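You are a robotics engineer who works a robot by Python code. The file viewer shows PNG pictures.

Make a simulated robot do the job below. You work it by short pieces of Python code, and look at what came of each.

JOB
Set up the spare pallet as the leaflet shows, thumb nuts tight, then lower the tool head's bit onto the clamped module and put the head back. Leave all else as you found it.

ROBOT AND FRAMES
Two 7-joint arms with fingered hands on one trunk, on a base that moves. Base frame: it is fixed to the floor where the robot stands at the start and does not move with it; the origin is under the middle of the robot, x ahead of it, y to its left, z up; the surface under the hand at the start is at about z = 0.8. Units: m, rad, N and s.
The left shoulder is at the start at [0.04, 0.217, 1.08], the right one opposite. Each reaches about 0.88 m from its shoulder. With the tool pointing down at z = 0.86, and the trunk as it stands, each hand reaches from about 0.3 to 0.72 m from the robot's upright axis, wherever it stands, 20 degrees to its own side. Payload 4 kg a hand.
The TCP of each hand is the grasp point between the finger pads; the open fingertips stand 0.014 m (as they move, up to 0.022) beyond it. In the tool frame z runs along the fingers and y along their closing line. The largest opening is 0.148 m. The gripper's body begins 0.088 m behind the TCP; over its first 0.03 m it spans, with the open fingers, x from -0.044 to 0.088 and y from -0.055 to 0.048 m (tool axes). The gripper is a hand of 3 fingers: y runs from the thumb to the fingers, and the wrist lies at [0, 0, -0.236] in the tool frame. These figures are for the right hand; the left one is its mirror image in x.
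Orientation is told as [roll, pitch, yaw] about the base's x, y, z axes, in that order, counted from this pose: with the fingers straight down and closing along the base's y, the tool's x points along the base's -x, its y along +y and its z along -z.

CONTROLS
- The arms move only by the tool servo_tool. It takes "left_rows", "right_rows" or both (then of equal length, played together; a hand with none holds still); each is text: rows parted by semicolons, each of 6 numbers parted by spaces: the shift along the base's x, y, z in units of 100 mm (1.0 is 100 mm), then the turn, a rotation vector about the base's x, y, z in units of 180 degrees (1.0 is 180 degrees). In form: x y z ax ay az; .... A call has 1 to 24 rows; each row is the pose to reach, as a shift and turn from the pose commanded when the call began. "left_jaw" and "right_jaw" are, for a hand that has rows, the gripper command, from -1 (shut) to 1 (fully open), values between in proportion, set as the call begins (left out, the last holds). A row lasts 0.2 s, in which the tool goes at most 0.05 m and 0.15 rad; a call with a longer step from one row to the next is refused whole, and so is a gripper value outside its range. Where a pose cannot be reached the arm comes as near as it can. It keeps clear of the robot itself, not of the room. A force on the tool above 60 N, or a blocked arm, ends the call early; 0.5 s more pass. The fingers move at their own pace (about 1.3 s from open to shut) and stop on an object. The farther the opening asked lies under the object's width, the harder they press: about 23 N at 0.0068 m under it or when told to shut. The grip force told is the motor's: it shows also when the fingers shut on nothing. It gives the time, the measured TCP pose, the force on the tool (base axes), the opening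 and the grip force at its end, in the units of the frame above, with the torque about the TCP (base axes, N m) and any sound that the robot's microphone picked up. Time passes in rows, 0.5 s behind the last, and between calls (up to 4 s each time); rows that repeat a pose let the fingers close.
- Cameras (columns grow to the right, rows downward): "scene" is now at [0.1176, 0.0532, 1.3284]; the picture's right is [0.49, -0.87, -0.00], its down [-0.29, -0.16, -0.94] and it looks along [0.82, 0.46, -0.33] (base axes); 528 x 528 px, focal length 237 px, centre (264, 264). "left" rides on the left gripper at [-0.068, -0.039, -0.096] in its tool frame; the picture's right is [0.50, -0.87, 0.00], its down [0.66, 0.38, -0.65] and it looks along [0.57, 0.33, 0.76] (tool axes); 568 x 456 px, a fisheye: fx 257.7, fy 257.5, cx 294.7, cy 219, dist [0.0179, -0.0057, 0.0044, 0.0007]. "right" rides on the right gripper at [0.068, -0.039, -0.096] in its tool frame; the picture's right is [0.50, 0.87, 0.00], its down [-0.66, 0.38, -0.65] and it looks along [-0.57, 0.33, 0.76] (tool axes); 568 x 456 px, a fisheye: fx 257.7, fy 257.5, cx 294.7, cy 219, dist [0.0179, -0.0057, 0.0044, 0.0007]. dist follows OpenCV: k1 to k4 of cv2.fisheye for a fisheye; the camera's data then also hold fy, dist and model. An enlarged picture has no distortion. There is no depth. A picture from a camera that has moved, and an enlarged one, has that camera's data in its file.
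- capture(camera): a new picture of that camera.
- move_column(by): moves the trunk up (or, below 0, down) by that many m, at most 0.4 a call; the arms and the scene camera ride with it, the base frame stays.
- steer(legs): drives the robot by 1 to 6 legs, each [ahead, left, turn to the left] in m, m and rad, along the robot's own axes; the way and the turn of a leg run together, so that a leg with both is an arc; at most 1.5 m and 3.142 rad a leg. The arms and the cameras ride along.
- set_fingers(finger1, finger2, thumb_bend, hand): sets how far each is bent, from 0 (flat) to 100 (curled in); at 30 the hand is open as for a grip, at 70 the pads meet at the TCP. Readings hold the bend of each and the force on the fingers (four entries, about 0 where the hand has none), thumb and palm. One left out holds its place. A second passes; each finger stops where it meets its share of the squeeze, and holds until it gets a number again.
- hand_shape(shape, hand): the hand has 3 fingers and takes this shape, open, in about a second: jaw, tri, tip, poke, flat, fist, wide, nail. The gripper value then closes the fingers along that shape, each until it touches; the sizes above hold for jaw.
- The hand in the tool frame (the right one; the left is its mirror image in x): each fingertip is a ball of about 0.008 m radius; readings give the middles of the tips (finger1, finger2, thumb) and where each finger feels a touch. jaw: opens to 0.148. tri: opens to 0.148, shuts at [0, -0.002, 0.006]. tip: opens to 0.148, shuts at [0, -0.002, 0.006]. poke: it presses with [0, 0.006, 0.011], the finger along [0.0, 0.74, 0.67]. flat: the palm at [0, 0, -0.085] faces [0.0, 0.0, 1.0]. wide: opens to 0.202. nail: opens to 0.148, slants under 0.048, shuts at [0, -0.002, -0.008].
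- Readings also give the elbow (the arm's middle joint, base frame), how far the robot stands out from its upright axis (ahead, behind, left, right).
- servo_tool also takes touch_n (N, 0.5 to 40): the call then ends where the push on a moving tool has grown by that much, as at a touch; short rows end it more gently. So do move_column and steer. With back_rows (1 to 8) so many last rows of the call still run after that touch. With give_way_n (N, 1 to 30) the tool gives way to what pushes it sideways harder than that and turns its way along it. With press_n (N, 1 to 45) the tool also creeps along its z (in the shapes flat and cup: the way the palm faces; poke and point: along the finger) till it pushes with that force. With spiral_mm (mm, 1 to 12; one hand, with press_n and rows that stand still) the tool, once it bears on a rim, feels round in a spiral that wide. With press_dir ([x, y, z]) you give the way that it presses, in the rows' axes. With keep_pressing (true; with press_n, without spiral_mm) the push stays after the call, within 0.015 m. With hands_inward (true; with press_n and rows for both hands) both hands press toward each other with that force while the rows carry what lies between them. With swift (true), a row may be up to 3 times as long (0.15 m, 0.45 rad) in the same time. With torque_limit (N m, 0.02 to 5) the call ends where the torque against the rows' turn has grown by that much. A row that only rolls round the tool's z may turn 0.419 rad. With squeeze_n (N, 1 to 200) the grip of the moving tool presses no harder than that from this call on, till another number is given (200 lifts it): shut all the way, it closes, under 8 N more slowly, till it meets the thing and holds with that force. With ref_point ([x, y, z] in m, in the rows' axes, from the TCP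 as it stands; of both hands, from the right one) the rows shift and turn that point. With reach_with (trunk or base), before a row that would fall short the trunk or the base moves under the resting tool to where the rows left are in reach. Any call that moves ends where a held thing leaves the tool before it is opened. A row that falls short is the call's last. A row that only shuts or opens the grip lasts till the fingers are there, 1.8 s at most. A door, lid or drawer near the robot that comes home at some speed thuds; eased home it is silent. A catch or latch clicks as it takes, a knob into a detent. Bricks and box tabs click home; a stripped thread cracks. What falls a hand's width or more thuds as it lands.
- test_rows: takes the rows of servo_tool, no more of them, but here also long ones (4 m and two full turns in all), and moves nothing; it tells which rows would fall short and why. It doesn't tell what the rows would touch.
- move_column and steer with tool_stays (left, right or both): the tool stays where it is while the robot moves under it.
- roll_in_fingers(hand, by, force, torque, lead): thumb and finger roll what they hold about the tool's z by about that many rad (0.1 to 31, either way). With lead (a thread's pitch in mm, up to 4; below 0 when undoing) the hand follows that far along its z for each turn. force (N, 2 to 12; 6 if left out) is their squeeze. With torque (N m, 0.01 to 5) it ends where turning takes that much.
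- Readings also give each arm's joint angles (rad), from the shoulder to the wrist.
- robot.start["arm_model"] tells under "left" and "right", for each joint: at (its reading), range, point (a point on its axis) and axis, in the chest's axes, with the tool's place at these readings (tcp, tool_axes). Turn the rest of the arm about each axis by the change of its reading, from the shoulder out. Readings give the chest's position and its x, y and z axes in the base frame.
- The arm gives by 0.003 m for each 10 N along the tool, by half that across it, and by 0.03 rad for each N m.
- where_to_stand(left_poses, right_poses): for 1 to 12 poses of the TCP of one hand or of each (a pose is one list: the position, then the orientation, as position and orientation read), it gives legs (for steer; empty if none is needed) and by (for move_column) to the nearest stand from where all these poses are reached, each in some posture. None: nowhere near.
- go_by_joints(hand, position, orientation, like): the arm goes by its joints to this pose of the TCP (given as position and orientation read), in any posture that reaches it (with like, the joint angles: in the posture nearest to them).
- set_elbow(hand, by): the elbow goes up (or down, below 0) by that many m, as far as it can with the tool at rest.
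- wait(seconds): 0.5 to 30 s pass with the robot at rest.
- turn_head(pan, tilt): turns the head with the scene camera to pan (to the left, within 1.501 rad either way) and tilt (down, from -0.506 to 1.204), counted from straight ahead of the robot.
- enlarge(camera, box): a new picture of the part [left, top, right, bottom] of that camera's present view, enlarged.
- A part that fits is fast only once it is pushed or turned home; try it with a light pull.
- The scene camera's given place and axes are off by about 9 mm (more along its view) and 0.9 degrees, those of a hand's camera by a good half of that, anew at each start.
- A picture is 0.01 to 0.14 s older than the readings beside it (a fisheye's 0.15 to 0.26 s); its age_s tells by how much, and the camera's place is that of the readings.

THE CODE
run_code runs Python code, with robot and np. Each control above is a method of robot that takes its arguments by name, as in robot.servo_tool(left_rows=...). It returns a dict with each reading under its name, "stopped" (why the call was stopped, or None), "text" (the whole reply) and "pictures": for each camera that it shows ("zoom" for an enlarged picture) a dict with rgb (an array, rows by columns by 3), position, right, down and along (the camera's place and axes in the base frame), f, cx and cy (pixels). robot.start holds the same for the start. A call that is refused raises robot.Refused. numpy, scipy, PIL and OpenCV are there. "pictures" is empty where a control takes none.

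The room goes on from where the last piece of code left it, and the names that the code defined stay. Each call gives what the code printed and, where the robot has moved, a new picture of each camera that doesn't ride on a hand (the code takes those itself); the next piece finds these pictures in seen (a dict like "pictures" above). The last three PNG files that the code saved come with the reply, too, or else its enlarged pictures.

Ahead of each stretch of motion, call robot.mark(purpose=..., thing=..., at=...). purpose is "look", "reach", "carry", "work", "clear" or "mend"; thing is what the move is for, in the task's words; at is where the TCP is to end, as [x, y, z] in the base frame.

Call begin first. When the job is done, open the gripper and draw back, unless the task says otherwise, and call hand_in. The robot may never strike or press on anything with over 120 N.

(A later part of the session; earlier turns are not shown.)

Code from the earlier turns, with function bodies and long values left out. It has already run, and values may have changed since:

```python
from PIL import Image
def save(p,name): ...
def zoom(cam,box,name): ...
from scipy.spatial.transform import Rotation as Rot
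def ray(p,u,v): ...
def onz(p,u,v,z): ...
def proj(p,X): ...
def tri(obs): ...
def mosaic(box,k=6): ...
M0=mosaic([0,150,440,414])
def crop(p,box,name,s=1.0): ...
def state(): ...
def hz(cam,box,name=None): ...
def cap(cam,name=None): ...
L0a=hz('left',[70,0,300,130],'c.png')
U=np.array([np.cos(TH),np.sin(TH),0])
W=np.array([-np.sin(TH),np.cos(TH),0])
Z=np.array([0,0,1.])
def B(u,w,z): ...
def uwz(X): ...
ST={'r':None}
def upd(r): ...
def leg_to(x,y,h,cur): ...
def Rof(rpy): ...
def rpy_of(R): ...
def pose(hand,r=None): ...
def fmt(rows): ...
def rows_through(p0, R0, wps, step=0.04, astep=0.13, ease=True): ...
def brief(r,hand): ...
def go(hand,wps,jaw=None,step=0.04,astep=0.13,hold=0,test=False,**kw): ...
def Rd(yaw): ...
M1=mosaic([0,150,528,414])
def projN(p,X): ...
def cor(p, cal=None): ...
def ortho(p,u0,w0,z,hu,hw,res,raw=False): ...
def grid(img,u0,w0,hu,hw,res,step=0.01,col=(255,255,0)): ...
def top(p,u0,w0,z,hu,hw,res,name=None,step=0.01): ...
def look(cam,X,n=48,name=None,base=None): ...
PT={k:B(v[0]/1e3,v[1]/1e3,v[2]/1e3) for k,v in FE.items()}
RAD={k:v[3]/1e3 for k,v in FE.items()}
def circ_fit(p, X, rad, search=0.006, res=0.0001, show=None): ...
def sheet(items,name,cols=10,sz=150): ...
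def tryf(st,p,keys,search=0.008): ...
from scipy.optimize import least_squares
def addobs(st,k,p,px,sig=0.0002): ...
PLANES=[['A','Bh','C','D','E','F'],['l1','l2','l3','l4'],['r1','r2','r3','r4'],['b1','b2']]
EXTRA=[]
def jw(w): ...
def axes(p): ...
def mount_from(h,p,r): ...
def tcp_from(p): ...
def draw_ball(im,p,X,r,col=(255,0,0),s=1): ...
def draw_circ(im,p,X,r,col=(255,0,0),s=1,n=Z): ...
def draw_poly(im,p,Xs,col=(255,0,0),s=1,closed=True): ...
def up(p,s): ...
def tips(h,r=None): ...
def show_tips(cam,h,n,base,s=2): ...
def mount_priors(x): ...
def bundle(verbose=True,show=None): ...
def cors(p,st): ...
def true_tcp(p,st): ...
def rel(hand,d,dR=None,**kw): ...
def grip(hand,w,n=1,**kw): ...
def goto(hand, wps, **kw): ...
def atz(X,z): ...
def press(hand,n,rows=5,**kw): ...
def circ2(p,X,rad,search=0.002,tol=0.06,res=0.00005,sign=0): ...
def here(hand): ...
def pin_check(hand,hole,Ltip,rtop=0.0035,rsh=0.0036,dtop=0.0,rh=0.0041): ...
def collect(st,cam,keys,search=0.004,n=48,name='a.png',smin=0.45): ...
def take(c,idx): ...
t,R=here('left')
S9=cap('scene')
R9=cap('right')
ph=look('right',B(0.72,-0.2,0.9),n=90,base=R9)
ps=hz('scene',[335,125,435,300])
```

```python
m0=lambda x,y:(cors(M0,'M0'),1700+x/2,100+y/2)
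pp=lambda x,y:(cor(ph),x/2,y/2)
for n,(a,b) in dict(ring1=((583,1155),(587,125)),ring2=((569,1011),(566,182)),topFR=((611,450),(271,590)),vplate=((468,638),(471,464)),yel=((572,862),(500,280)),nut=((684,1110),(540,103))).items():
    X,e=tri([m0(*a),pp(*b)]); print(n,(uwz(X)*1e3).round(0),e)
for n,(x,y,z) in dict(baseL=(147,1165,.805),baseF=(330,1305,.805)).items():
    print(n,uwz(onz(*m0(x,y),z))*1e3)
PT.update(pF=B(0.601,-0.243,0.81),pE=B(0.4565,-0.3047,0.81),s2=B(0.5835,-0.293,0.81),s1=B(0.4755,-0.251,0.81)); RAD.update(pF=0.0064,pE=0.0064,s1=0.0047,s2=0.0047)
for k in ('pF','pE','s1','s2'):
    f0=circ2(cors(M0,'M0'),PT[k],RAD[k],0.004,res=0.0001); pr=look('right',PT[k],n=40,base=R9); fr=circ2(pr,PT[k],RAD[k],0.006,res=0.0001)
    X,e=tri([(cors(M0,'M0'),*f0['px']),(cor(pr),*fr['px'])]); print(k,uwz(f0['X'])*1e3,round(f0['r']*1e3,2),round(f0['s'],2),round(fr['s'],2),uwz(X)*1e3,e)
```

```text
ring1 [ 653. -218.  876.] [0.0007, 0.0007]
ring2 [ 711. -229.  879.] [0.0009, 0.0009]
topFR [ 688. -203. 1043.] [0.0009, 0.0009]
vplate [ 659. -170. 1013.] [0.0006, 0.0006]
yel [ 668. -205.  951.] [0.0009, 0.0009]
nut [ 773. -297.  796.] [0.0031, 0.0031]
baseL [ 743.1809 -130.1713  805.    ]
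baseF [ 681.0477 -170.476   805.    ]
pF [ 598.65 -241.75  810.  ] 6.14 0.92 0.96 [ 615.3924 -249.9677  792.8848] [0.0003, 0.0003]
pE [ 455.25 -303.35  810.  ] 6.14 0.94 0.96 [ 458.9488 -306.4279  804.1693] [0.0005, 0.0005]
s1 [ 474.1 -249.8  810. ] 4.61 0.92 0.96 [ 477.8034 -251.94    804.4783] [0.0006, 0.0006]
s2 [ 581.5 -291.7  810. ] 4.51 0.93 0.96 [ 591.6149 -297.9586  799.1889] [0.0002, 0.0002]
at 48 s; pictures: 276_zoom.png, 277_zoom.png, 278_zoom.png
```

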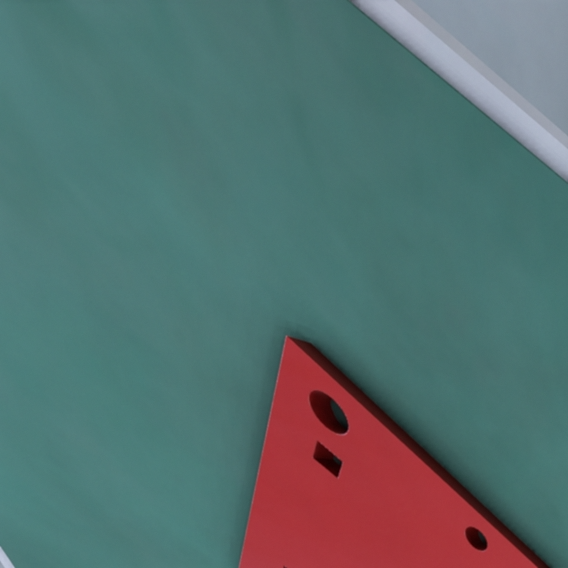

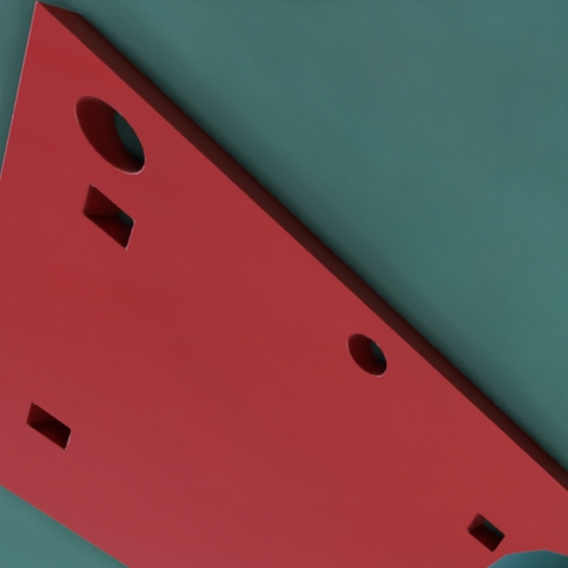

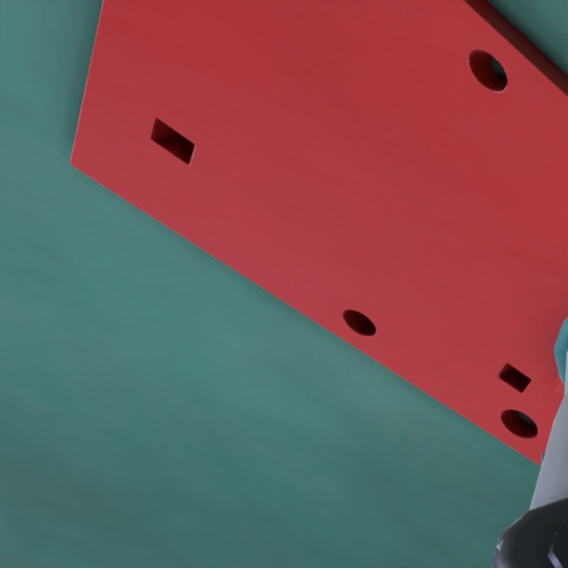

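```python
sp=lambda x,y:(cor(ps),x/2,y/2)
for n,(a,b) in dict(button=((180,793),(362,733)),boxFL=((232,718),(408,699)),topBL=((292,285),(412,449)),cable=((305,675),(445,668))).items():
    X,e=tri([m0(*a),sp(*b)]); print(n,(uwz(X)*1e3).round(0),e)
q0=cors(M0,'M0'); ZP=0.809
Pp={k:circ2(q0,atz(PT[k],ZP),RAD[k],0.004,res=0.0001)['X'] for k in ('pF','pE','s1','s2')}
cP=np.mean(list(Pp.values()),0); d=uwz(Pp['pF']-Pp['pE']); dp=uwz(PT['F']-PT['E'])
rotP=np.arctan2(d[1],d[0])-np.arctan2(dp[1],dp[0]); angPal=np.arctan2(dp[1],dp[0])+np.pi/4
print('centre',uwz(cP),'turn',rotP,'pallet angle',angPal,np.linalg.norm(d),np.linalg.norm(dp),np.linalg.norm(Pp['s1']-Pp['s2']))
for k in ('A','Bh','C','D'): print(k,uwz(PT[k]))
def dirv(a): return np.cos(a)*U+np.sin(a)*W
def Rtab(an,tilt=0.22):
    n=dirv(an); ax=np.cross(Z,n)
    return Rot.from_rotvec(ax*tilt).as_matrix()@Rd(an-np.pi/6)
an0=angPal+rotP; n0=dirv(an0); Rp=Rtab(an0); print(an0,'tool z',uwz(Rp[:,2]))
tab_in=cP+n0*0.0615
tg=atz(tab_in-n0*0.001,0.8184)-Rp[:,2]*0.0057
print(uwz(tg))
Rq=Rtab(angPal); cPal=(PT['E']+PT['F'])/2; tq=atz(cPal+dirv(angPal)*0.0605,0.8184+0.026)-Rq[:,2]*0.0057
p0,R0=here('right')
def testpath(hand,wps):
    p0,R0=here(hand); rows=[list((np.array(p)-p0)*10)+list(Rot.from_matrix(R@R0.T).as_rotvec()/np.pi) for p,R in wps]
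    print(robot.test_rows(**{hand+'_rows':fmt(rows)})['text'])
testpath('right',[(tg+Z*0.04,Rp),(tg,Rp),(tg+Z*0.09,Rp),(B(0.52,0,0.915),Rtab(0.6)),(tq+Z*0.06,Rq),(tq,Rq)])
```

```text
button [ 674. -114.  967.] [0.0001, 0.0001]
boxFL [ 658. -121.  995.] [0.0005, 0.0005]
topBL [ 776. -149. 1047.] [0.0, 0.0]
cable [ 673. -139.  998.] [0.0007, 0.0007]
centre [ 0.5282 -0.2722  0.809 ] turn 1.1893272633601544 pallet angle 0.0016343906713987 0.15638599681557167 0.15667898713500608 0.11550653661157005
A [0.5464 0.3365 0.8263]
Bh [0.5468 0.2925 0.8263]
C [0.4547 0.3356 0.8263]
D [0.4551 0.2916 0.8263]
1.190961654031553 tool z [-0.0809 -0.2027 -0.9759]
[ 0.5511 -0.2149  0.824 ]
every row is in reach
right fingertips at the last pose, as now bent (base frame): [[0.561, 0.128, 0.853], [0.662, 0.032, 0.827], [0.529, -0.011, 0.854]]
at 48 s; pictures: scene
```

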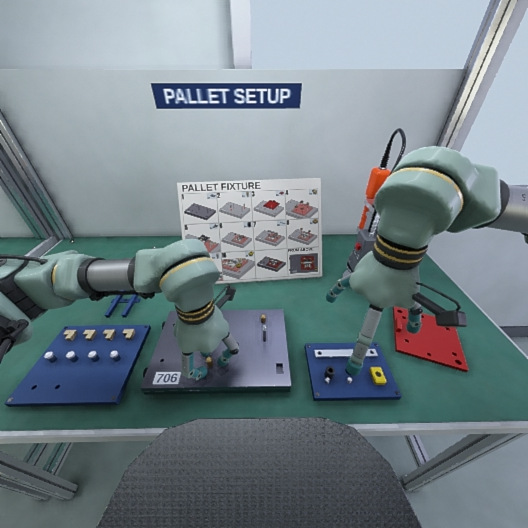

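```python
ims=[top(p,0.525,0.505,0.8255,0.025,0.095,0.00013,step=0.01) for p in (cors(M1,'M1'),cors(M0,'M0'),cors(L0a,'L0'))]
Image.fromarray(np.vstack(ims)).save('a.png')
```

```text
at 48 s; pictures: a.png
```

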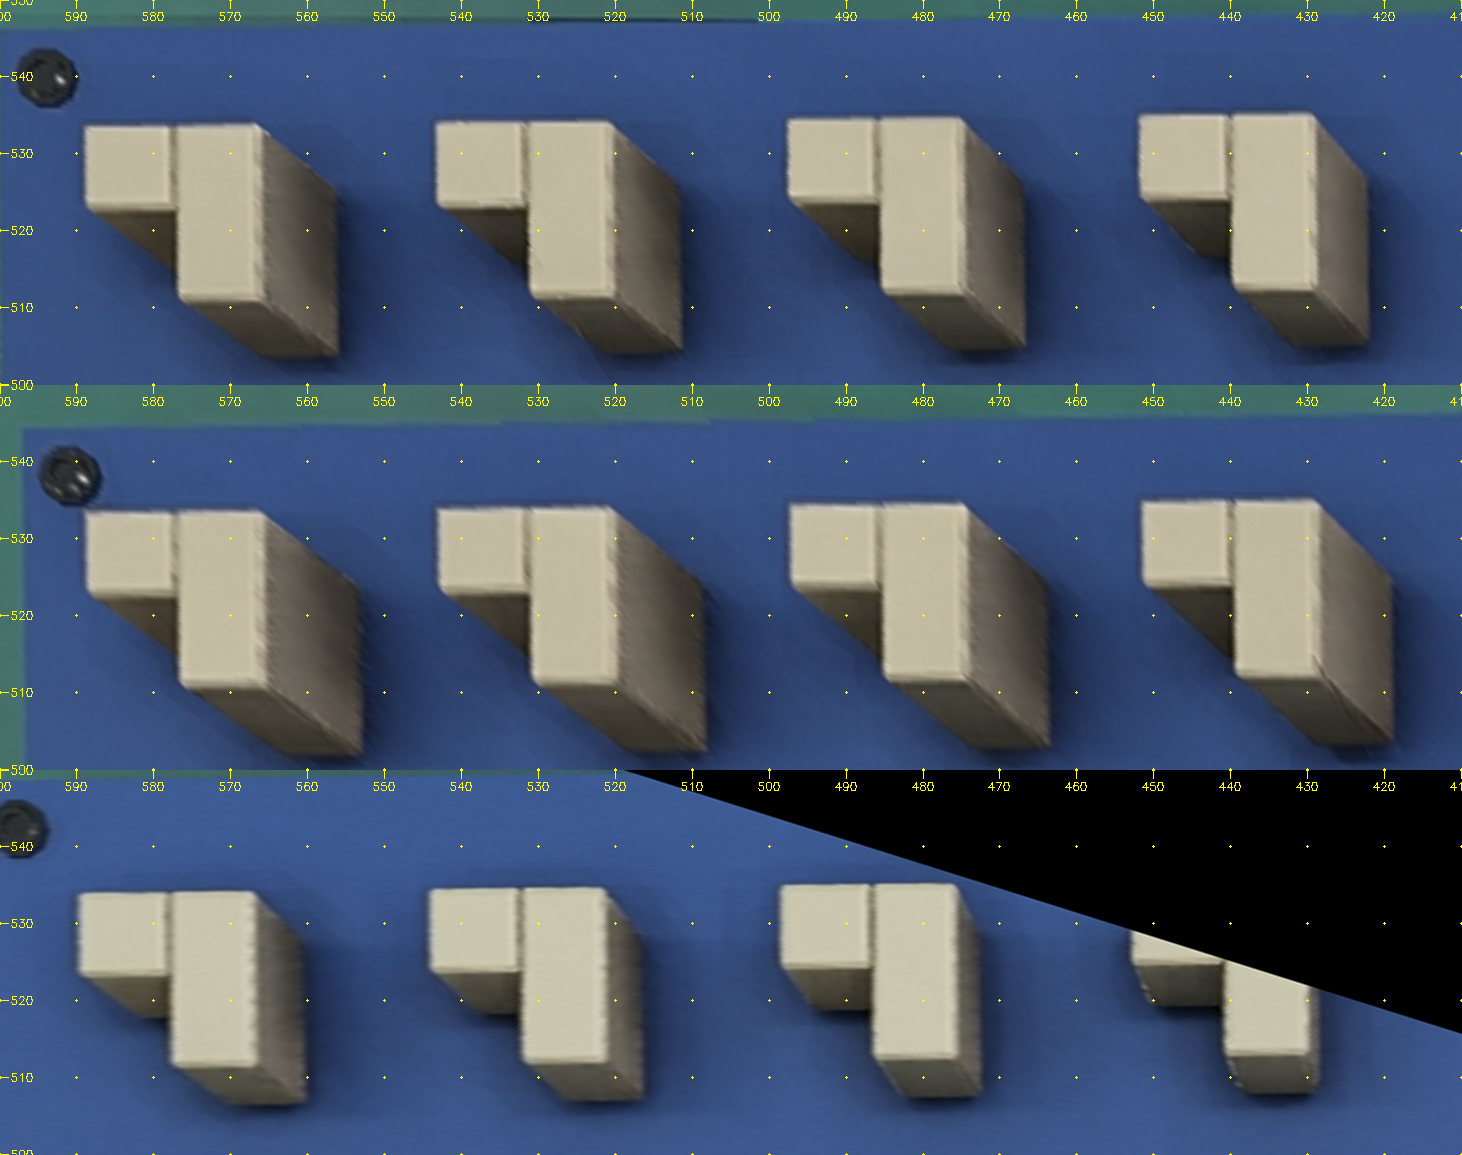

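```python
def path_rows(p0,R0,wps,n):
    # spread n rows along the waypoints by length (turns count too)
    P=[p0]+[np.array(w[0],float) for w in wps]; Rs=[R0]
    for w in wps: Rs.append(Rs[-1] if w[1] is None else w[1])
    rv=[Rot.from_matrix(Rs[i+1]@Rs[i].T).as_rotvec() for i in range(len(wps))]
    L=np.array([max(np.linalg.norm(P[i+1]-P[i])/(wps[i][2] if len(wps[i])>2 else 0.042),np.linalg.norm(rv[i])/0.135,1e-6) for i in range(len(wps))]); C=np.concatenate([[0],np.cumsum(L)])
    if n is None: return int(np.ceil(C[-1]-1e-6))
    rows=[]
    for k in range(1,n+1):
        c=C[-1]*k/n; i=min(np.searchsorted(C,c,side='left')-1,len(wps)-1); i=max(i,0); s=(c-C[i])/L[i]
        p=P[i]+(P[i+1]-P[i])*s; R=Rot.from_rotvec(rv[i]*s).as_matrix()@Rs[i]
        rows.append(list((p-p0)*10)+list(Rot.from_matrix(R@R0.T).as_rotvec()/np.pi))
    return rows
def both(lw,rw,ljaw=None,rjaw=None,**kw):
    pl,Rl=here('left'); pr,Rr=here('right'); n=max(path_rows(pl,Rl,lw,None),path_rows(pr,Rr,rw,None))
    a=dict(left_rows=fmt(path_rows(pl,Rl,lw,n)),right_rows=fmt(path_rows(pr,Rr,rw,n)))
    if ljaw is not None: a['left_jaw']=ljaw
    if rjaw is not None: a['right_jaw']=rjaw
    r=upd(robot.servo_tool(**a,**kw))
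    for h,w in (('left',lw),('right',rw)):
        brief(r,h); t,R=here(h); print('   cam-tcp',(uwz(t)*1e3).round(1),'aim',(uwz(w[-1][0])*1e3).round(1))
    return r
angPal=0.011; an0=angPal+rotP; n0=dirv(an0); Rp=Rtab(an0)
tg=atz(cP+n0*0.0605,0.8184)-Rp[:,2]*0.0057
t,R=here('left')
r=goto('left',[(atz(t,0.89),None,0.02)])
tb=B(0.526,0.435,0.872)
robot.mark(purpose='reach',thing='red adapter plate by its tab',at=list(tg))
r=both([(B(0.46,0.30,0.895),Rd(-0.12)),(tb,Rd(np.radians(-22)))],[(tg+Z*0.07-U*0.015,Rp),(tg+Z*0.03,Rp,0.02)],ljaw=jw(0.033),rjaw=jw(0.031))
Rb=cap('right','a.png'); p=look('right',atz(tg,0.82),n=80,base=Rb,name='b.png')
```

```text
t 49.2 stop: None | left uwz [0.4427 0.2324 0.8837] rpy [0.0, 0.007, -0.221] F [-0.5, 0.4, 0.1] M [-0.01, -0.01, 0.0] w 0.0306 g 0.1 ff [0.0, 0.1, 0.1, 0.0, 0.0, 0.0]
    ["left joints allow a turn about the tool's z of: [2.618, -4.189]"]
   cam-tcp [443.  230.9 883. ] [0.0001 0.0072 0.0012] aim [443.7 231.1 890. ]
t 52.1 stop: None | left uwz [0.5282 0.4361 0.8737] rpy [-0.001, 0.003, -0.602] F [0.8, 0.5, -1.0] M [-0.01, 0.02, -0.03] w 0.0341 g 0.0 ff [0.0, 0.0, 0.0, 0.1, 0.0, 0.0]
    ["left joints allow a turn about the tool's z of: [1.396, -5.236]", "right joints allow a turn about the tool's z of: [2.269, -4.189]"]
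   cam-tcp [528.1 435.5 874. ] aim [526. 435. 872.]
t 52.1 stop: None | right uwz [ 0.5514 -0.2134  0.8536] rpy [-0.112, 0.189, 0.446] F [-1.2, 0.0, 0.1] M [-0.03, -0.04, 0.03] w 0.0312 g 0.1 ff [0.0, 0.0, 0.0, 0.0, 0.0, 0.1]
    ["left joints allow a turn about the tool's z of: [1.396, -5.236]", "right joints allow a turn about the tool's z of: [2.269, -4.189]"]
   cam-tcp [ 551.  -213.1  854.2] aim [ 550.6 -214.6  854. ]
at 52 s; pictures: scene, a.png, b.png
```

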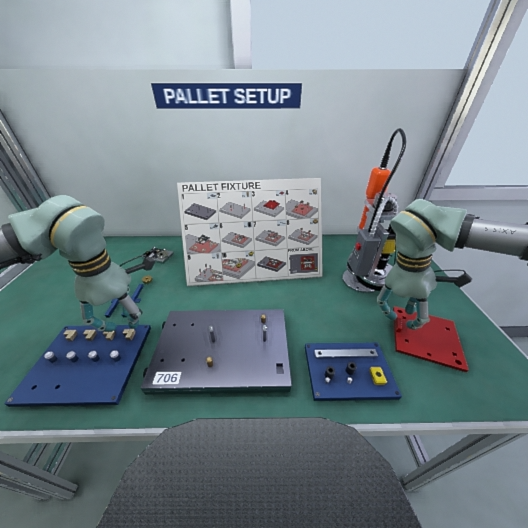

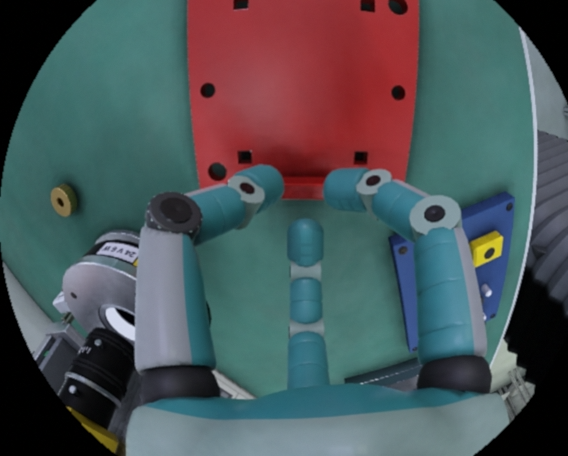

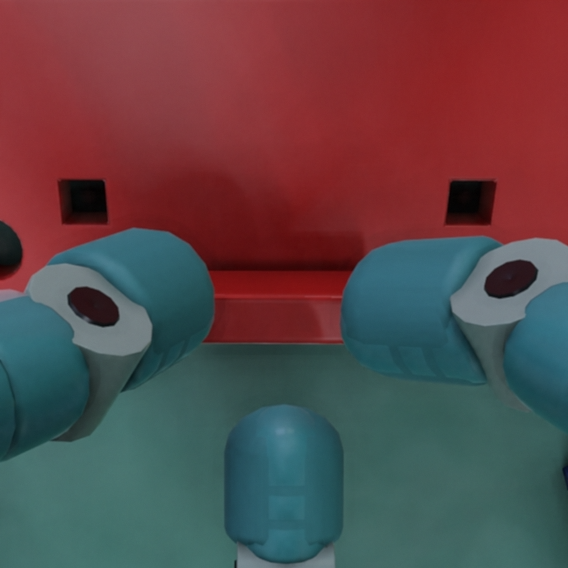

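```python
for k in Pp: PT[k]=Pp[k].copy()
RAD.update(pF=0.0062,pE=0.0062,s1=0.0046,s2=0.0046)
for k in Pp: addobs('M0',k,M0,circ2(q0,PT[k],RAD[k],0.002,res=0.0001)['px'])
PLANES.append(['pF','pE','s1','s2'])
bR,cR=collect('R10','right',['pF','pE','s1','s2','r2','r4','tag'],0.005,name='a.png')
take(cR,[i for i,c in enumerate(cR) if c[3]['s']>0.6])
bS,cS=collect('S10','scene',['pE','s1','r2','r4','tag','D','A','l4','l2'],0.004,name='b.png')
take(cS,[i for i,c in enumerate(cS) if c[3]['s']>0.7])
bundle(False,show=['pF','pE','s1','s2','R10','E','F'])
t10,R10_=true_tcp(bR,'R10'); print(uwz(t10)*1e3)
M10=mosaic([330,115,506,379]); crop(M10,[0,0,700,1150],'c.png',1.2)
```

```text
pF [1. 2.] 6.37 0.97 | s1 [1.  1.8] 4.72 0.97 | s2 [1.  2.1] 4.72 0.97 | r2 [-0.1  2.3] 4.11 0.92 | r4 [-0.1  2.1] 4.11 0.93 | tag [-0.2  2.3] 5.84 0.98 | 
pE [0.4 0.1] 6.2 0.94 | s1 [0.4 0.2] 4.6 0.92 | r2 [-0.   0.3] 3.9 0.91 | r4 [0.2 0.1] 3.69 0.9 | tag [0.1 0.1] 5.68 0.96 | D [0.1 0.1] 3.99 0.9 | A [-0.  0.] 3.88 0.88 | l4 [0.3 0.4] 3.8 0.9 | l2 [ 0.1 -0. ] 4.0 0.9 | 
scene [-6.4  5.3  4.7  5.5  5.7 -9.7] +- [2.  2.2 1.7 1.2 2.  1.6]
left [-1.6 -2.   1.6  6.6  2.  -4.7] +- [2.9 2.4 1.9 0.5 1.5 1.8]
right [ 0.4  3.5 -1.2 -6.9 -2.   0.6] +- [2.1 2.  1.9 0.5 1.4 1.8]
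E [443.7 231.8 825.3] [0.6 0.6 2.2]
F [554.6 121.4 825.3] [0.5 0.6 2.2]
pE [ 456.7 -303.1  807.5] [1.  0.9 2.3]
pF [ 600.3 -241.4  807.5] [1.  0.9 2.3]
s1 [ 475.4 -249.5  807.5] [0.9 0.8 2.3]
s2 [ 583.  -291.2  807.5] [1.  1.  2.3]
rms mm 0.16442638844578114 [('R0', 'l4', 0.57), ('M0', 'r4', 0.5), ('S8', 'tmp1', 0.49), ('L8', 'tmp1', 0.47), ('M1', 'l4', 0.47)]
R10 [ 0.8 -0.3  0.8 -0.1 -0.8 -0.3]
mount [ 0.8 -1.1 -0.1  0.9 -0.3  1.1 -1.  -1. ]
[ 550.3786 -213.6974  854.5863]
at 52 s; pictures: a.png, b.png, c.png
```

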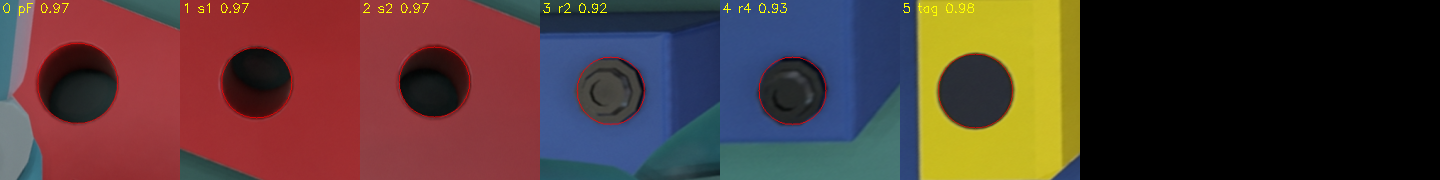

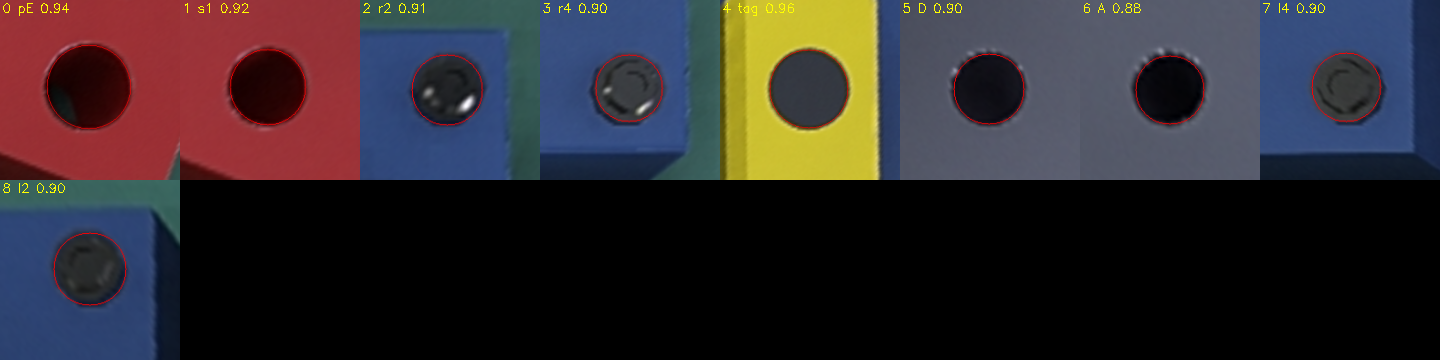

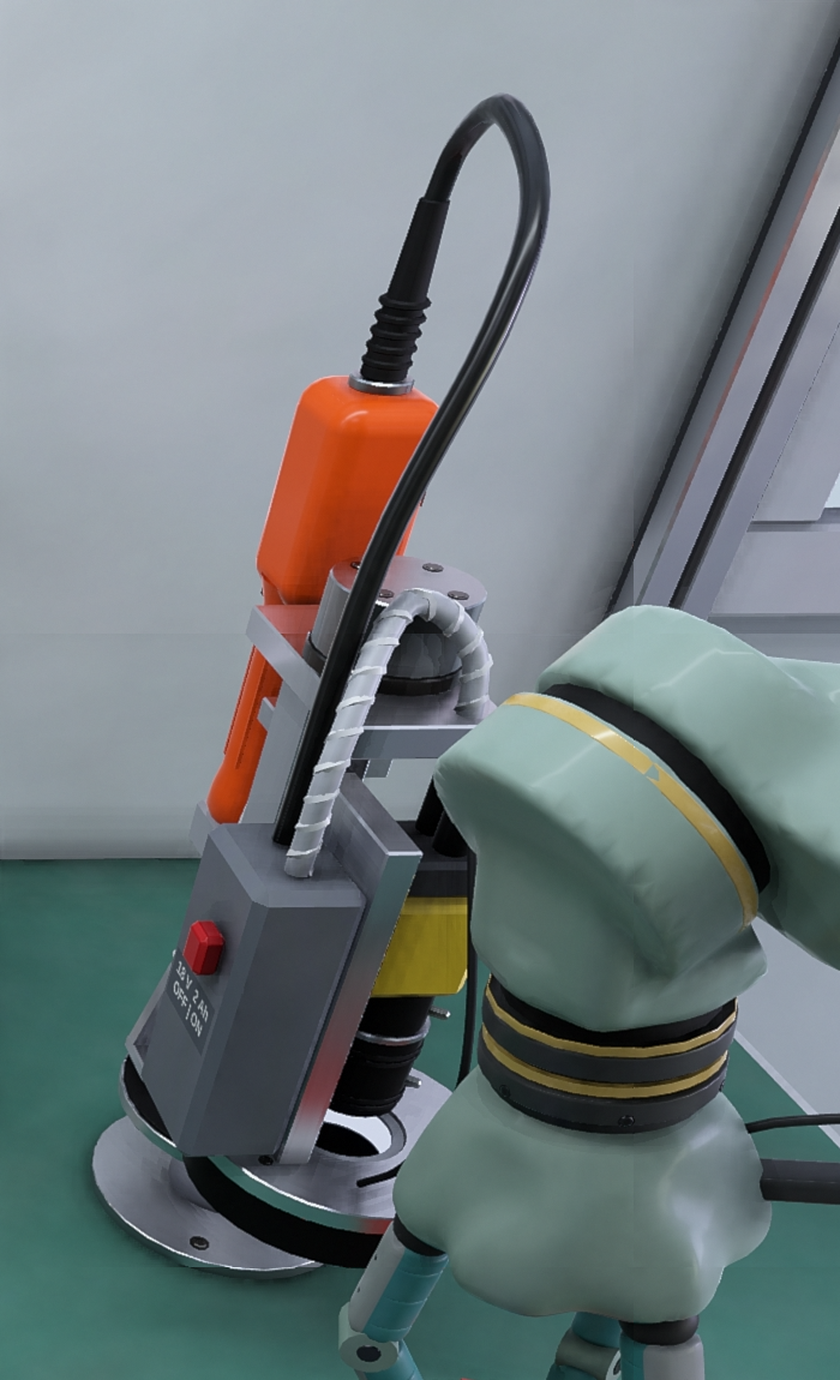

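```python
cP=np.mean([PT[k] for k in Pp],0); d=uwz(PT['pF']-PT['pE']); dp=uwz(PT['F']-PT['E'])
rotP=np.arctan2(d[1],d[0])-np.arctan2(dp[1],dp[0]); an0=angPal+rotP; n0=dirv(an0); a0=np.cross(Z,n0); print(uwz(cP),an0)
q=cors(p,'R10')
Xb=onz(q,280,271,cP[2]); nb=(Xb-cP)@n0; print('inner base',nb)
o,dd=ray(q,280,298); s=(nb-(o-cP)@n0)/(dd@n0); zt=(o+dd*s)[2]; print('top z',zt,'outer',(onz(q,280,343,zt)-cP)@n0)
im=up(M0,1); 
for z in (cP[2],zt): draw_poly(im,cors(M0,'M0'),[atz(cP+n0*x+a0*y,z) for x,y in ((nb,-.018),(nb,.018),(nb+.008,.018),(nb+.008,-.018))],(0,255,0))
Image.fromarray(im).crop((1950,830,2100,1000)).resize((900,1020),Image.LANCZOS).save('a.png')
print('hand axis at',(t10+R10_[:,2]*0.0057-cP)@n0,(t10+R10_[:,2]*0.0057-cP)@a0)
```

```text
[ 0.5289 -0.2713  0.8075] 1.2006516785641301
inner base 0.05807560170978134
top z 0.8223980676422065 outer 0.06695247910870787
hand axis at 0.06023219059947248 0.000776395371423269
at 52 s; pictures: a.png
```

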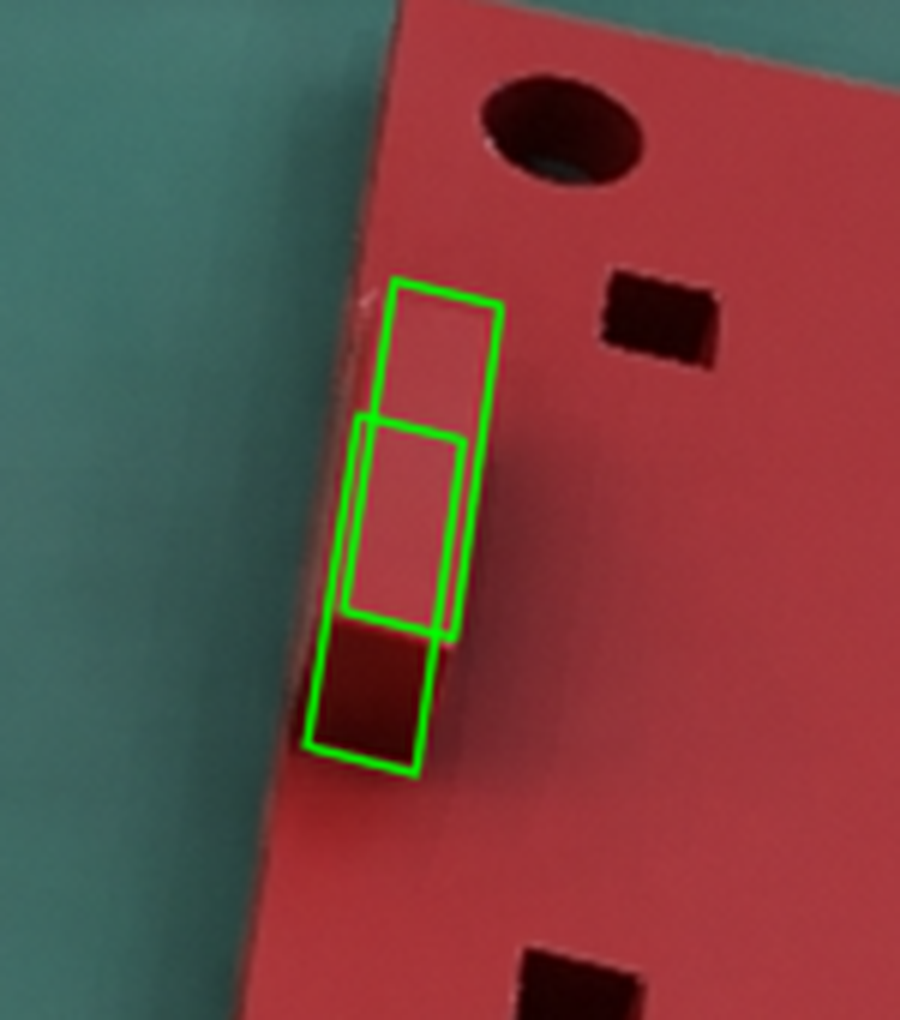

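```python
Rp=Rtab(an0); tg=atz(cP+n0*0.0575,0.8163)-Rp[:,2]*0.0057
t,R=here('right'); dl=t-t10; print(uwz(dl)*1e3)
r=goto('right',[(tg+dl+Z*0.012,Rp,0.01),(tg+dl,Rp,0.004)],touch_n=3)
Rb=cap('right'); p=look('right',atz(tg,0.82),n=70,base=Rb,name='a.png'); look('scene',tg,n=44,name='b.png');
```

```text
[ 0.609   0.5762 -0.4015]
t 54.0 stop: None | right uwz [ 0.5494 -0.2171  0.8233] rpy [-0.112, 0.189, 0.446] F [0.0, -0.2, 1.2] M [-0.02, 0.02, 0.02] w 0.0318 g 0.0 ff [1.1, 0.0, 0.1, 0.1, 0.6, 0.0]
    ["right joints allow a turn about the tool's z of: [2.269, -4.189]"]
   cam-tcp [ 549.4 -216.4  822.7] [-0.1124  0.1895  0.6683] aim [ 550.7 -216.   821.5]
at 54 s; pictures: scene, a.png, b.png
```

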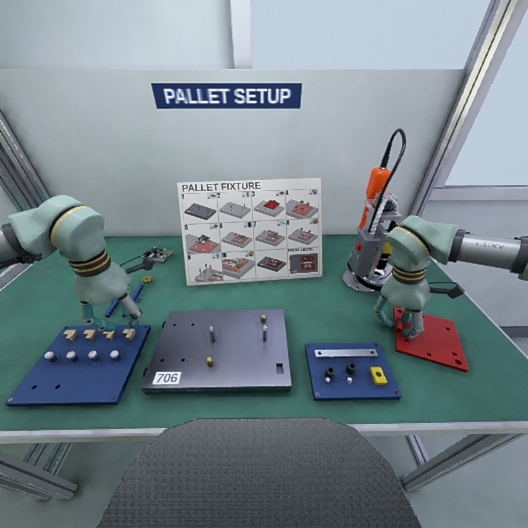

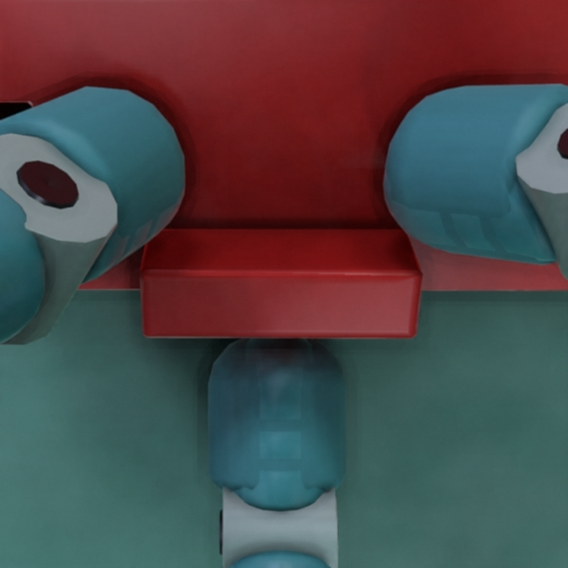

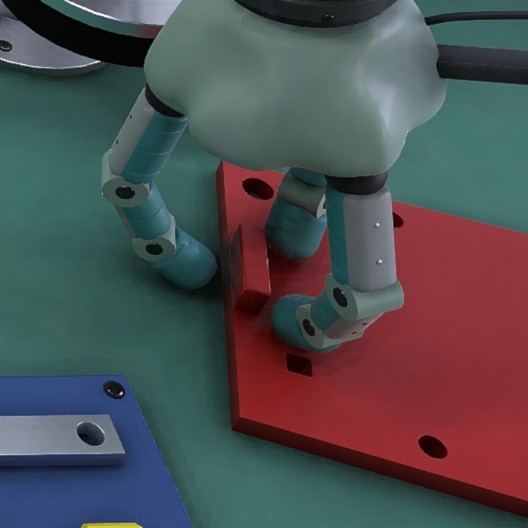

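```python
r=ST['r']; t,R=here('right'); print(r.get('right_touch'), r['right_fingertips'])
for f_ in r['right_fingertips']:
    X=t+R@np.array(f_); print('tip',round((X-cP)@n0*1e3,1),round((X-cP)@a0*1e3,1),round(X[2]*1e3,1))
for f_ in r.get('right_touch') or []:
    if f_ is not None:
        X=t+R@np.array(f_); print('touch',round((X-cP)@n0*1e3,1),round((X-cP)@a0*1e3,1),round(X[2]*1e3,1))
```

```text
[[0.0169, 0.0155, 0.0146], None, [-0.0055, -0.026, 0.0155]] [[0.0205, 0.012, 0.0048], [-0.0194, 0.0122, 0.007], [0.0004, -0.0248, 0.0056]]
tip 46.1 21.3 820.5
tip 79.4 1.6 810.9
tip 45.0 -20.6 820.0
touch 48.7 22.5 809.9
touch 47.3 -24.6 809.4
at 54 s; pictures: none, as the robot has not moved
```

```python
EXTRA.append(('pF',Z,0.8093,0.001))
r=grip('right',0,n=2,squeeze_n=200)
print(r.get('right_touch'))
Rb=cap('right'); p=look('right',atz(tg,0.82),n=70,base=Rb,name='a.png'); look('scene',tg,n=44,name='b.png');
bR,cR=collect('R11','right',['pF','pE','s1','s2'],0.005,name='c.png')
```

```text
t 55.0 stop: None | right uwz [ 0.5494 -0.2173  0.8249] rpy [-0.114, 0.189, 0.44] F [-1.2, -3.9, 7.3] M [-0.1, -0.02, -0.03] w 0.0102 g 0.1 ff [2.4, 1.3, 0.1, 0.0, 8.1, 0.1]
    ["right joints allow a turn about the tool's z of: [2.269, -4.189]"]
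   tips [[0.0132, 0.0058, 0.0058], [-0.0135, 0.0092, 0.0071], [-0.0006, -0.0146, 0.0071]]
[[0.0083, 0.0096, 0.0122], [-0.009, 0.0064, 0.0083], [-0.0042, -0.0133, 0.0117]]
pF [-0.6 -3. ] 5.7 0.78 | s1 [ 1.  -2.1] 4.72 0.96 | s2 [-0.2 -1.7] 4.72 0.97 |
at 55 s; pictures: scene, a.png, b.png, c.png
```

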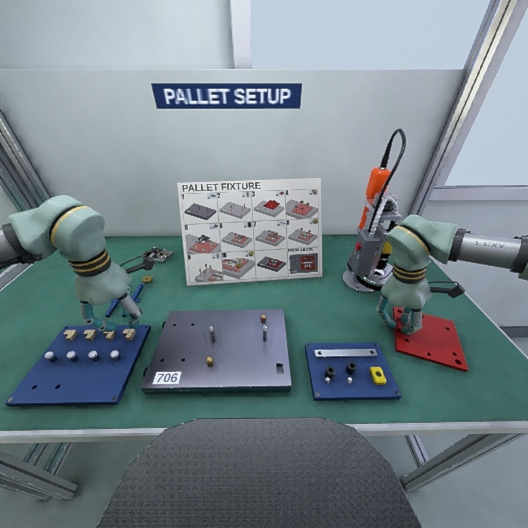

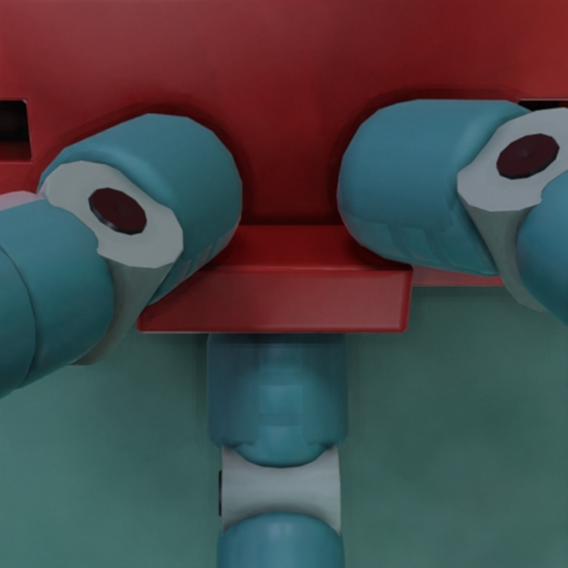

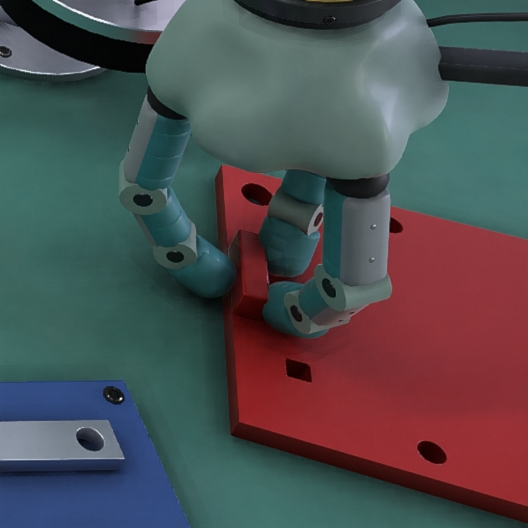

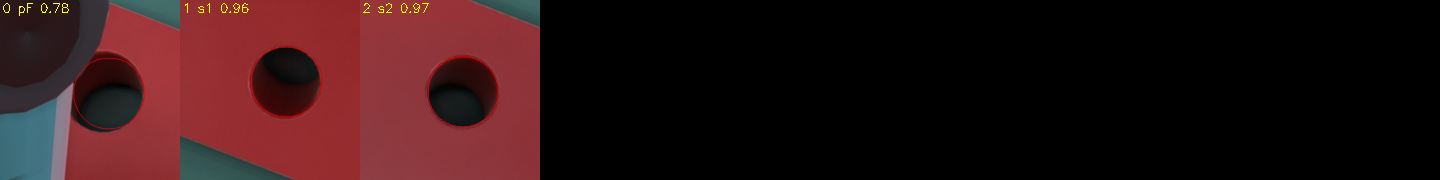

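```python
r=upd(robot.servo_tool(right_rows='0 0 0.01 0 0 0; 0 0 0.015 0 0 0; 0 0 0.015 0 0 0')); brief(r,'right'); print(r['right_fingertips'],r.get('right_touch'))
Rb=cap('right'); p=look('right',atz(tg,0.82),n=70,base=Rb,name='a.png'); look('scene',tg,n=44,name='b.png');
```

```text
t 56.2 stop: None | right uwz [ 0.5493 -0.2168  0.8246] rpy [-0.111, 0.188, 0.444] F [-0.7, -0.9, -1.0] M [0.07, -0.07, -0.05] w 0.0043 g 22.9 ff [0.1, 23.5, 0.0, 0.0, 27.8, 0.0]
    ["right joints allow a turn about the tool's z of: [2.269, -4.189]"]
[[0.0057, 0.002, 0.0045], [-0.0139, 0.0087, 0.0057], [-0.0004, -0.0069, 0.005]] [None, [-0.0099, 0.0071, 0.0071], [-0.0008, -0.0042, 0.0052]]
at 56 s; pictures: scene, a.png, b.png
```

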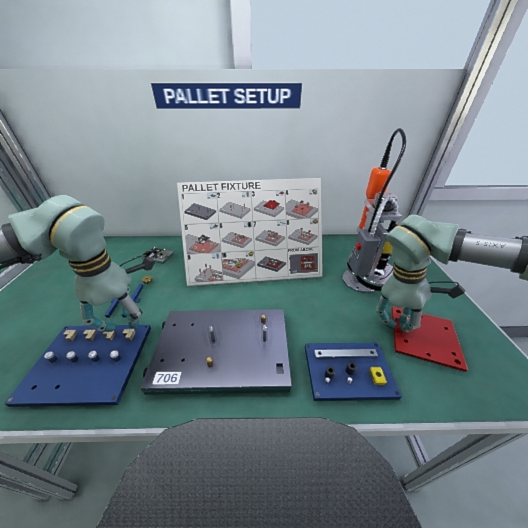

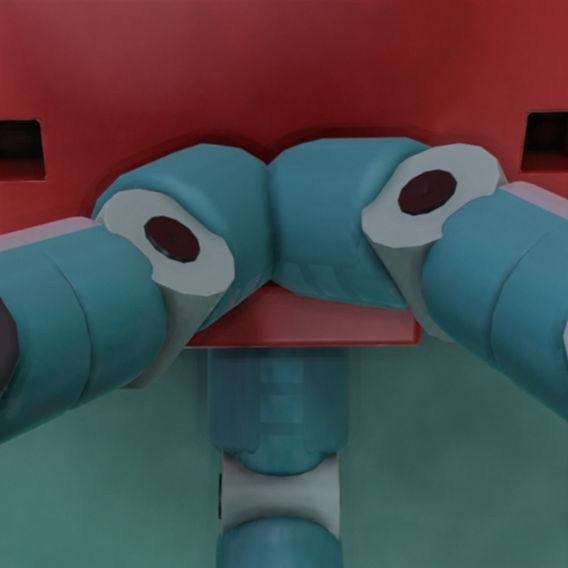

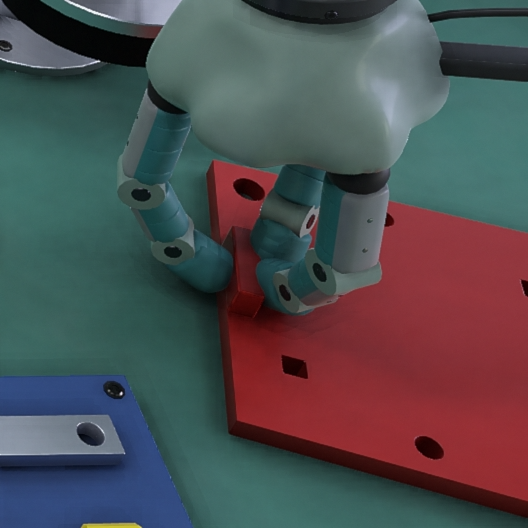

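```python
t,R=here('right')
robot.mark(purpose='carry',thing='red adapter plate',at=list(atz(tq,0.84)))
r=goto('right',[(t+Z*0.012,None,0.004)],hold=2); print(r['right_fingertips'],r.get('right_touch'),r.get('right_mean force'))
Rb=cap('right','a.png'); look('scene',cP,n=60,name='b.png');
```

```text
t 57.6 stop: None | right uwz [ 0.5495 -0.217   0.8352] rpy [-0.105, 0.184, 0.446] F [0.1, 0.1, -5.0] M [0.18, -0.11, -0.01] w 0.0043 g 23.2 ff [24.6, 25.8, 0.0, 0.1, 0.0, 0.0]
    ["right joints allow a turn about the tool's z of: [2.269, -4.189]"]
   cam-tcp [ 550.2 -216.4  835.4] [-0.1058  0.1845  0.6669] aim [ 549.5 -217.2  836.5]
[[0.006, 0.0005, 0.0051], [-0.0129, 0.0102, 0.0052], [0.0002, -0.0065, 0.006]] [[0.0035, 0.0007, 0.0042], [-0.0107, 0.0071, 0.0079], None] [0.21, 0.17, -4.75]
at 58 s; pictures: scene, a.png, b.png
```

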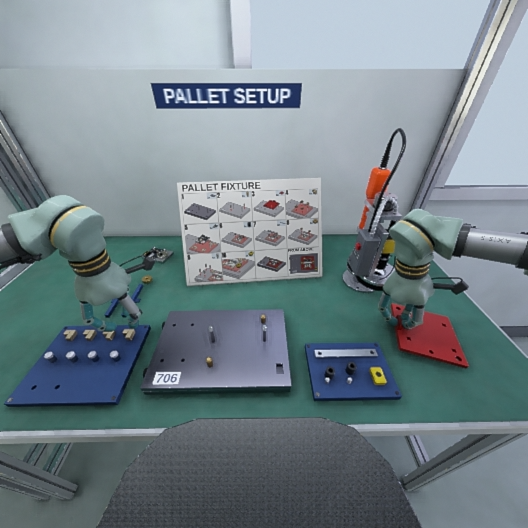

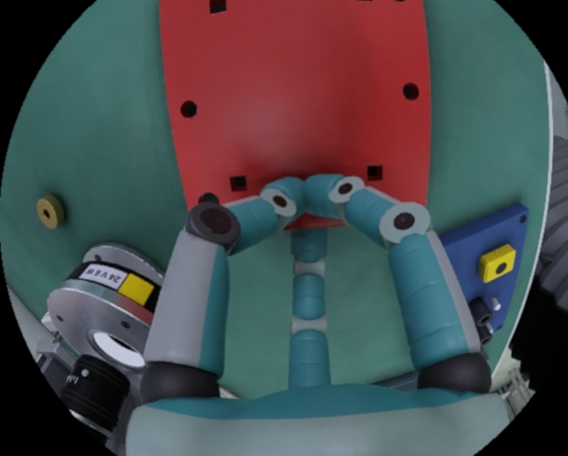

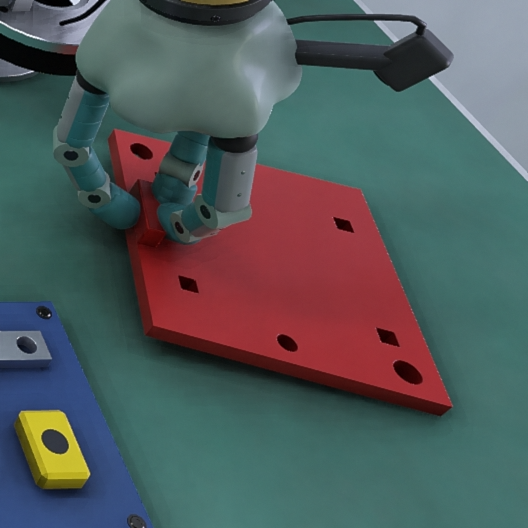

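```python
PM={k:np.array([(PT[k]-cP)@n0,(PT[k]-cP)@a0,0]) for k in Pp}; print(PM)
def plate_fit(c,Rm,views,search=0.006,name='a.png',prior=None):
    # c: centre of the top face, Rm: columns n,a,up ; views: list of (cam,[keys])
    items=[];ob=[]
    for cam,keys in views:
        b=cap(cam)
        for k in keys:
            X=c+Rm@PM[k]; p=look(cam,X,n=44 if cam=='scene' else 40,base=b); f=circ2(p,X,RAD[k],search,tol=0.08,res=0.0001)
            items.append(('%s %s %.2f'%(cam,k,f['s']),f['im']))
            if f['s']>0.55: ob.append((k,)+ray(cor(p),*f['px'])+(cam,))
    sheet(items,name,8,180)
    cams=sorted({o[3] for o in ob})
    def res(x):
        R=Rot.from_rotvec(x[3:6]).as_matrix()@Rm; out=[]
        for k,o,d,cam in ob:
            v=c+x[:3]+R@PM[k]-o-(x[6:9] if cam!='scene' else 0); out.append((v-d*(v@d))/0.0002)
        out.append(x[6:9]/0.001); out.append(x[:3]/0.02); out.append(x[3:6]/0.2)
        return np.concatenate(out)
    o=least_squares(res,np.zeros(9),loss='soft_l1'); x=o.x; R=Rot.from_rotvec(x[3:6]).as_matrix()@Rm; cc=c+x[:3]
    print('centre',(uwz(cc)*1e3).round(1),'yaw',round(np.arctan2(R[:,0]@W,R[:,0]@U),4),'rise along n, a',R[2,0].round(4),R[2,1].round(4),'cam shift',(uwz(x[6:9])*1e3).round(1),'cost',round(o.cost,1),len(ob))
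    return cc,R,x[6:9]
def Rz(a): return np.stack([dirv(a),dirv(a+np.pi/2),Z],1)
c1,R1_,sh=plate_fit(cP+Z*0.006+n0*0.002-a0*0.004,Rz(an0+0.07),[('scene',['pF','pE','s1']),('right',['s1','s2'])],0.012)
for x,y in ((-.068,-.07),(-.068,.07),(.068,-.07),(.068,.07)): print((c1+R1_@np.array([x,y,-0.008]))[2].round(4),end=' ')
```

```text
{'pF': array([ 0.0538, -0.0557,  0.    ]), 'pE': array([-0.0558,  0.0557,  0.    ]), 's1': array([0.001 , 0.0577, 0.    ]), 's2': array([ 0.001 , -0.0577,  0.    ])}
centre [ 533.5 -269.6  813.5] yaw 1.2919 rise along n, a 0.0835 0.0017 cam shift [-0.3  0.6  0.2] cost 1.5 5
0.7997 0.7999 0.8111 0.8113
at 58 s; pictures: a.png
```

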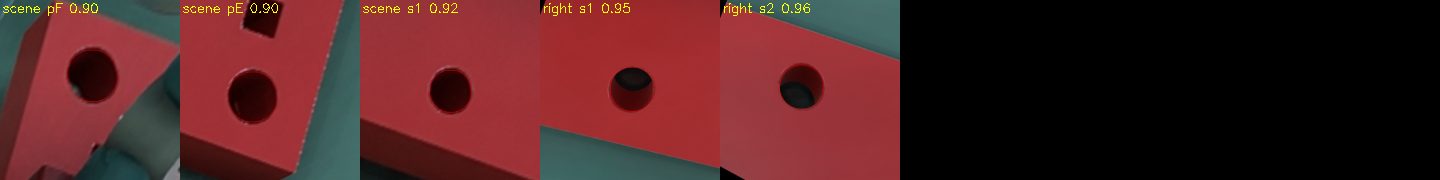

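```python
t,R=here('right'); n1=dirv(1.2919); ax=np.cross(Z,n1)
R2_=Rot.from_rotvec(ax*0.12).as_matrix()@R
r=goto('right',[(t+Z*0.006,R2_,0.002)],hold=3); print(r['right_fingertips'],r.get('right_touch'),r.get('right_mean force'))
c2,R2p,sh=plate_fit(c1+Z*0.011,Rz(1.2919),[('scene',['pF','pE','s1']),('right',['s1','s2'])],0.012)
for x,y in ((-.068,-.07),(-.068,.07),(.068,-.07),(.068,.07)): print((c2+R2p@np.array([x,y,-0.008]))[2].round(4),end=' ')
look('scene',cP,n=60,name='b.png');
```

```text
t 59.5 stop: None | right uwz [ 0.5499 -0.2165  0.8404] rpy [-0.183, 0.284, 0.428] F [-0.4, 0.9, -5.1] M [0.27, -0.15, -0.01] w 0.0038 g 22.8 ff [0.0, 26.5, 0.0, 0.1, 0.1, 0.0]
    ["right joints allow a turn about the tool's z of: [2.269, -4.189]"]
   cam-tcp [ 549.4 -216.6  840. ] [-0.183   0.2828  0.6503] aim [ 550.2 -216.4  841.4]
[[0.006, 0.0005, 0.0051], [-0.0129, 0.0102, 0.0052], [0.0002, -0.0065, 0.006]] [None, [-0.0112, 0.0073, 0.009], None] [-0.18, -0.01, -5.01]
centre [ 533.9 -272.3  823.1] yaw 1.3076 rise along n, a -0.0132 0.0013 cam shift [1.7 1.4 0.7] cost 2.3 5
0.8159 0.8161 0.8141 0.8143
at 59 s; pictures: scene, a.png, b.png
```

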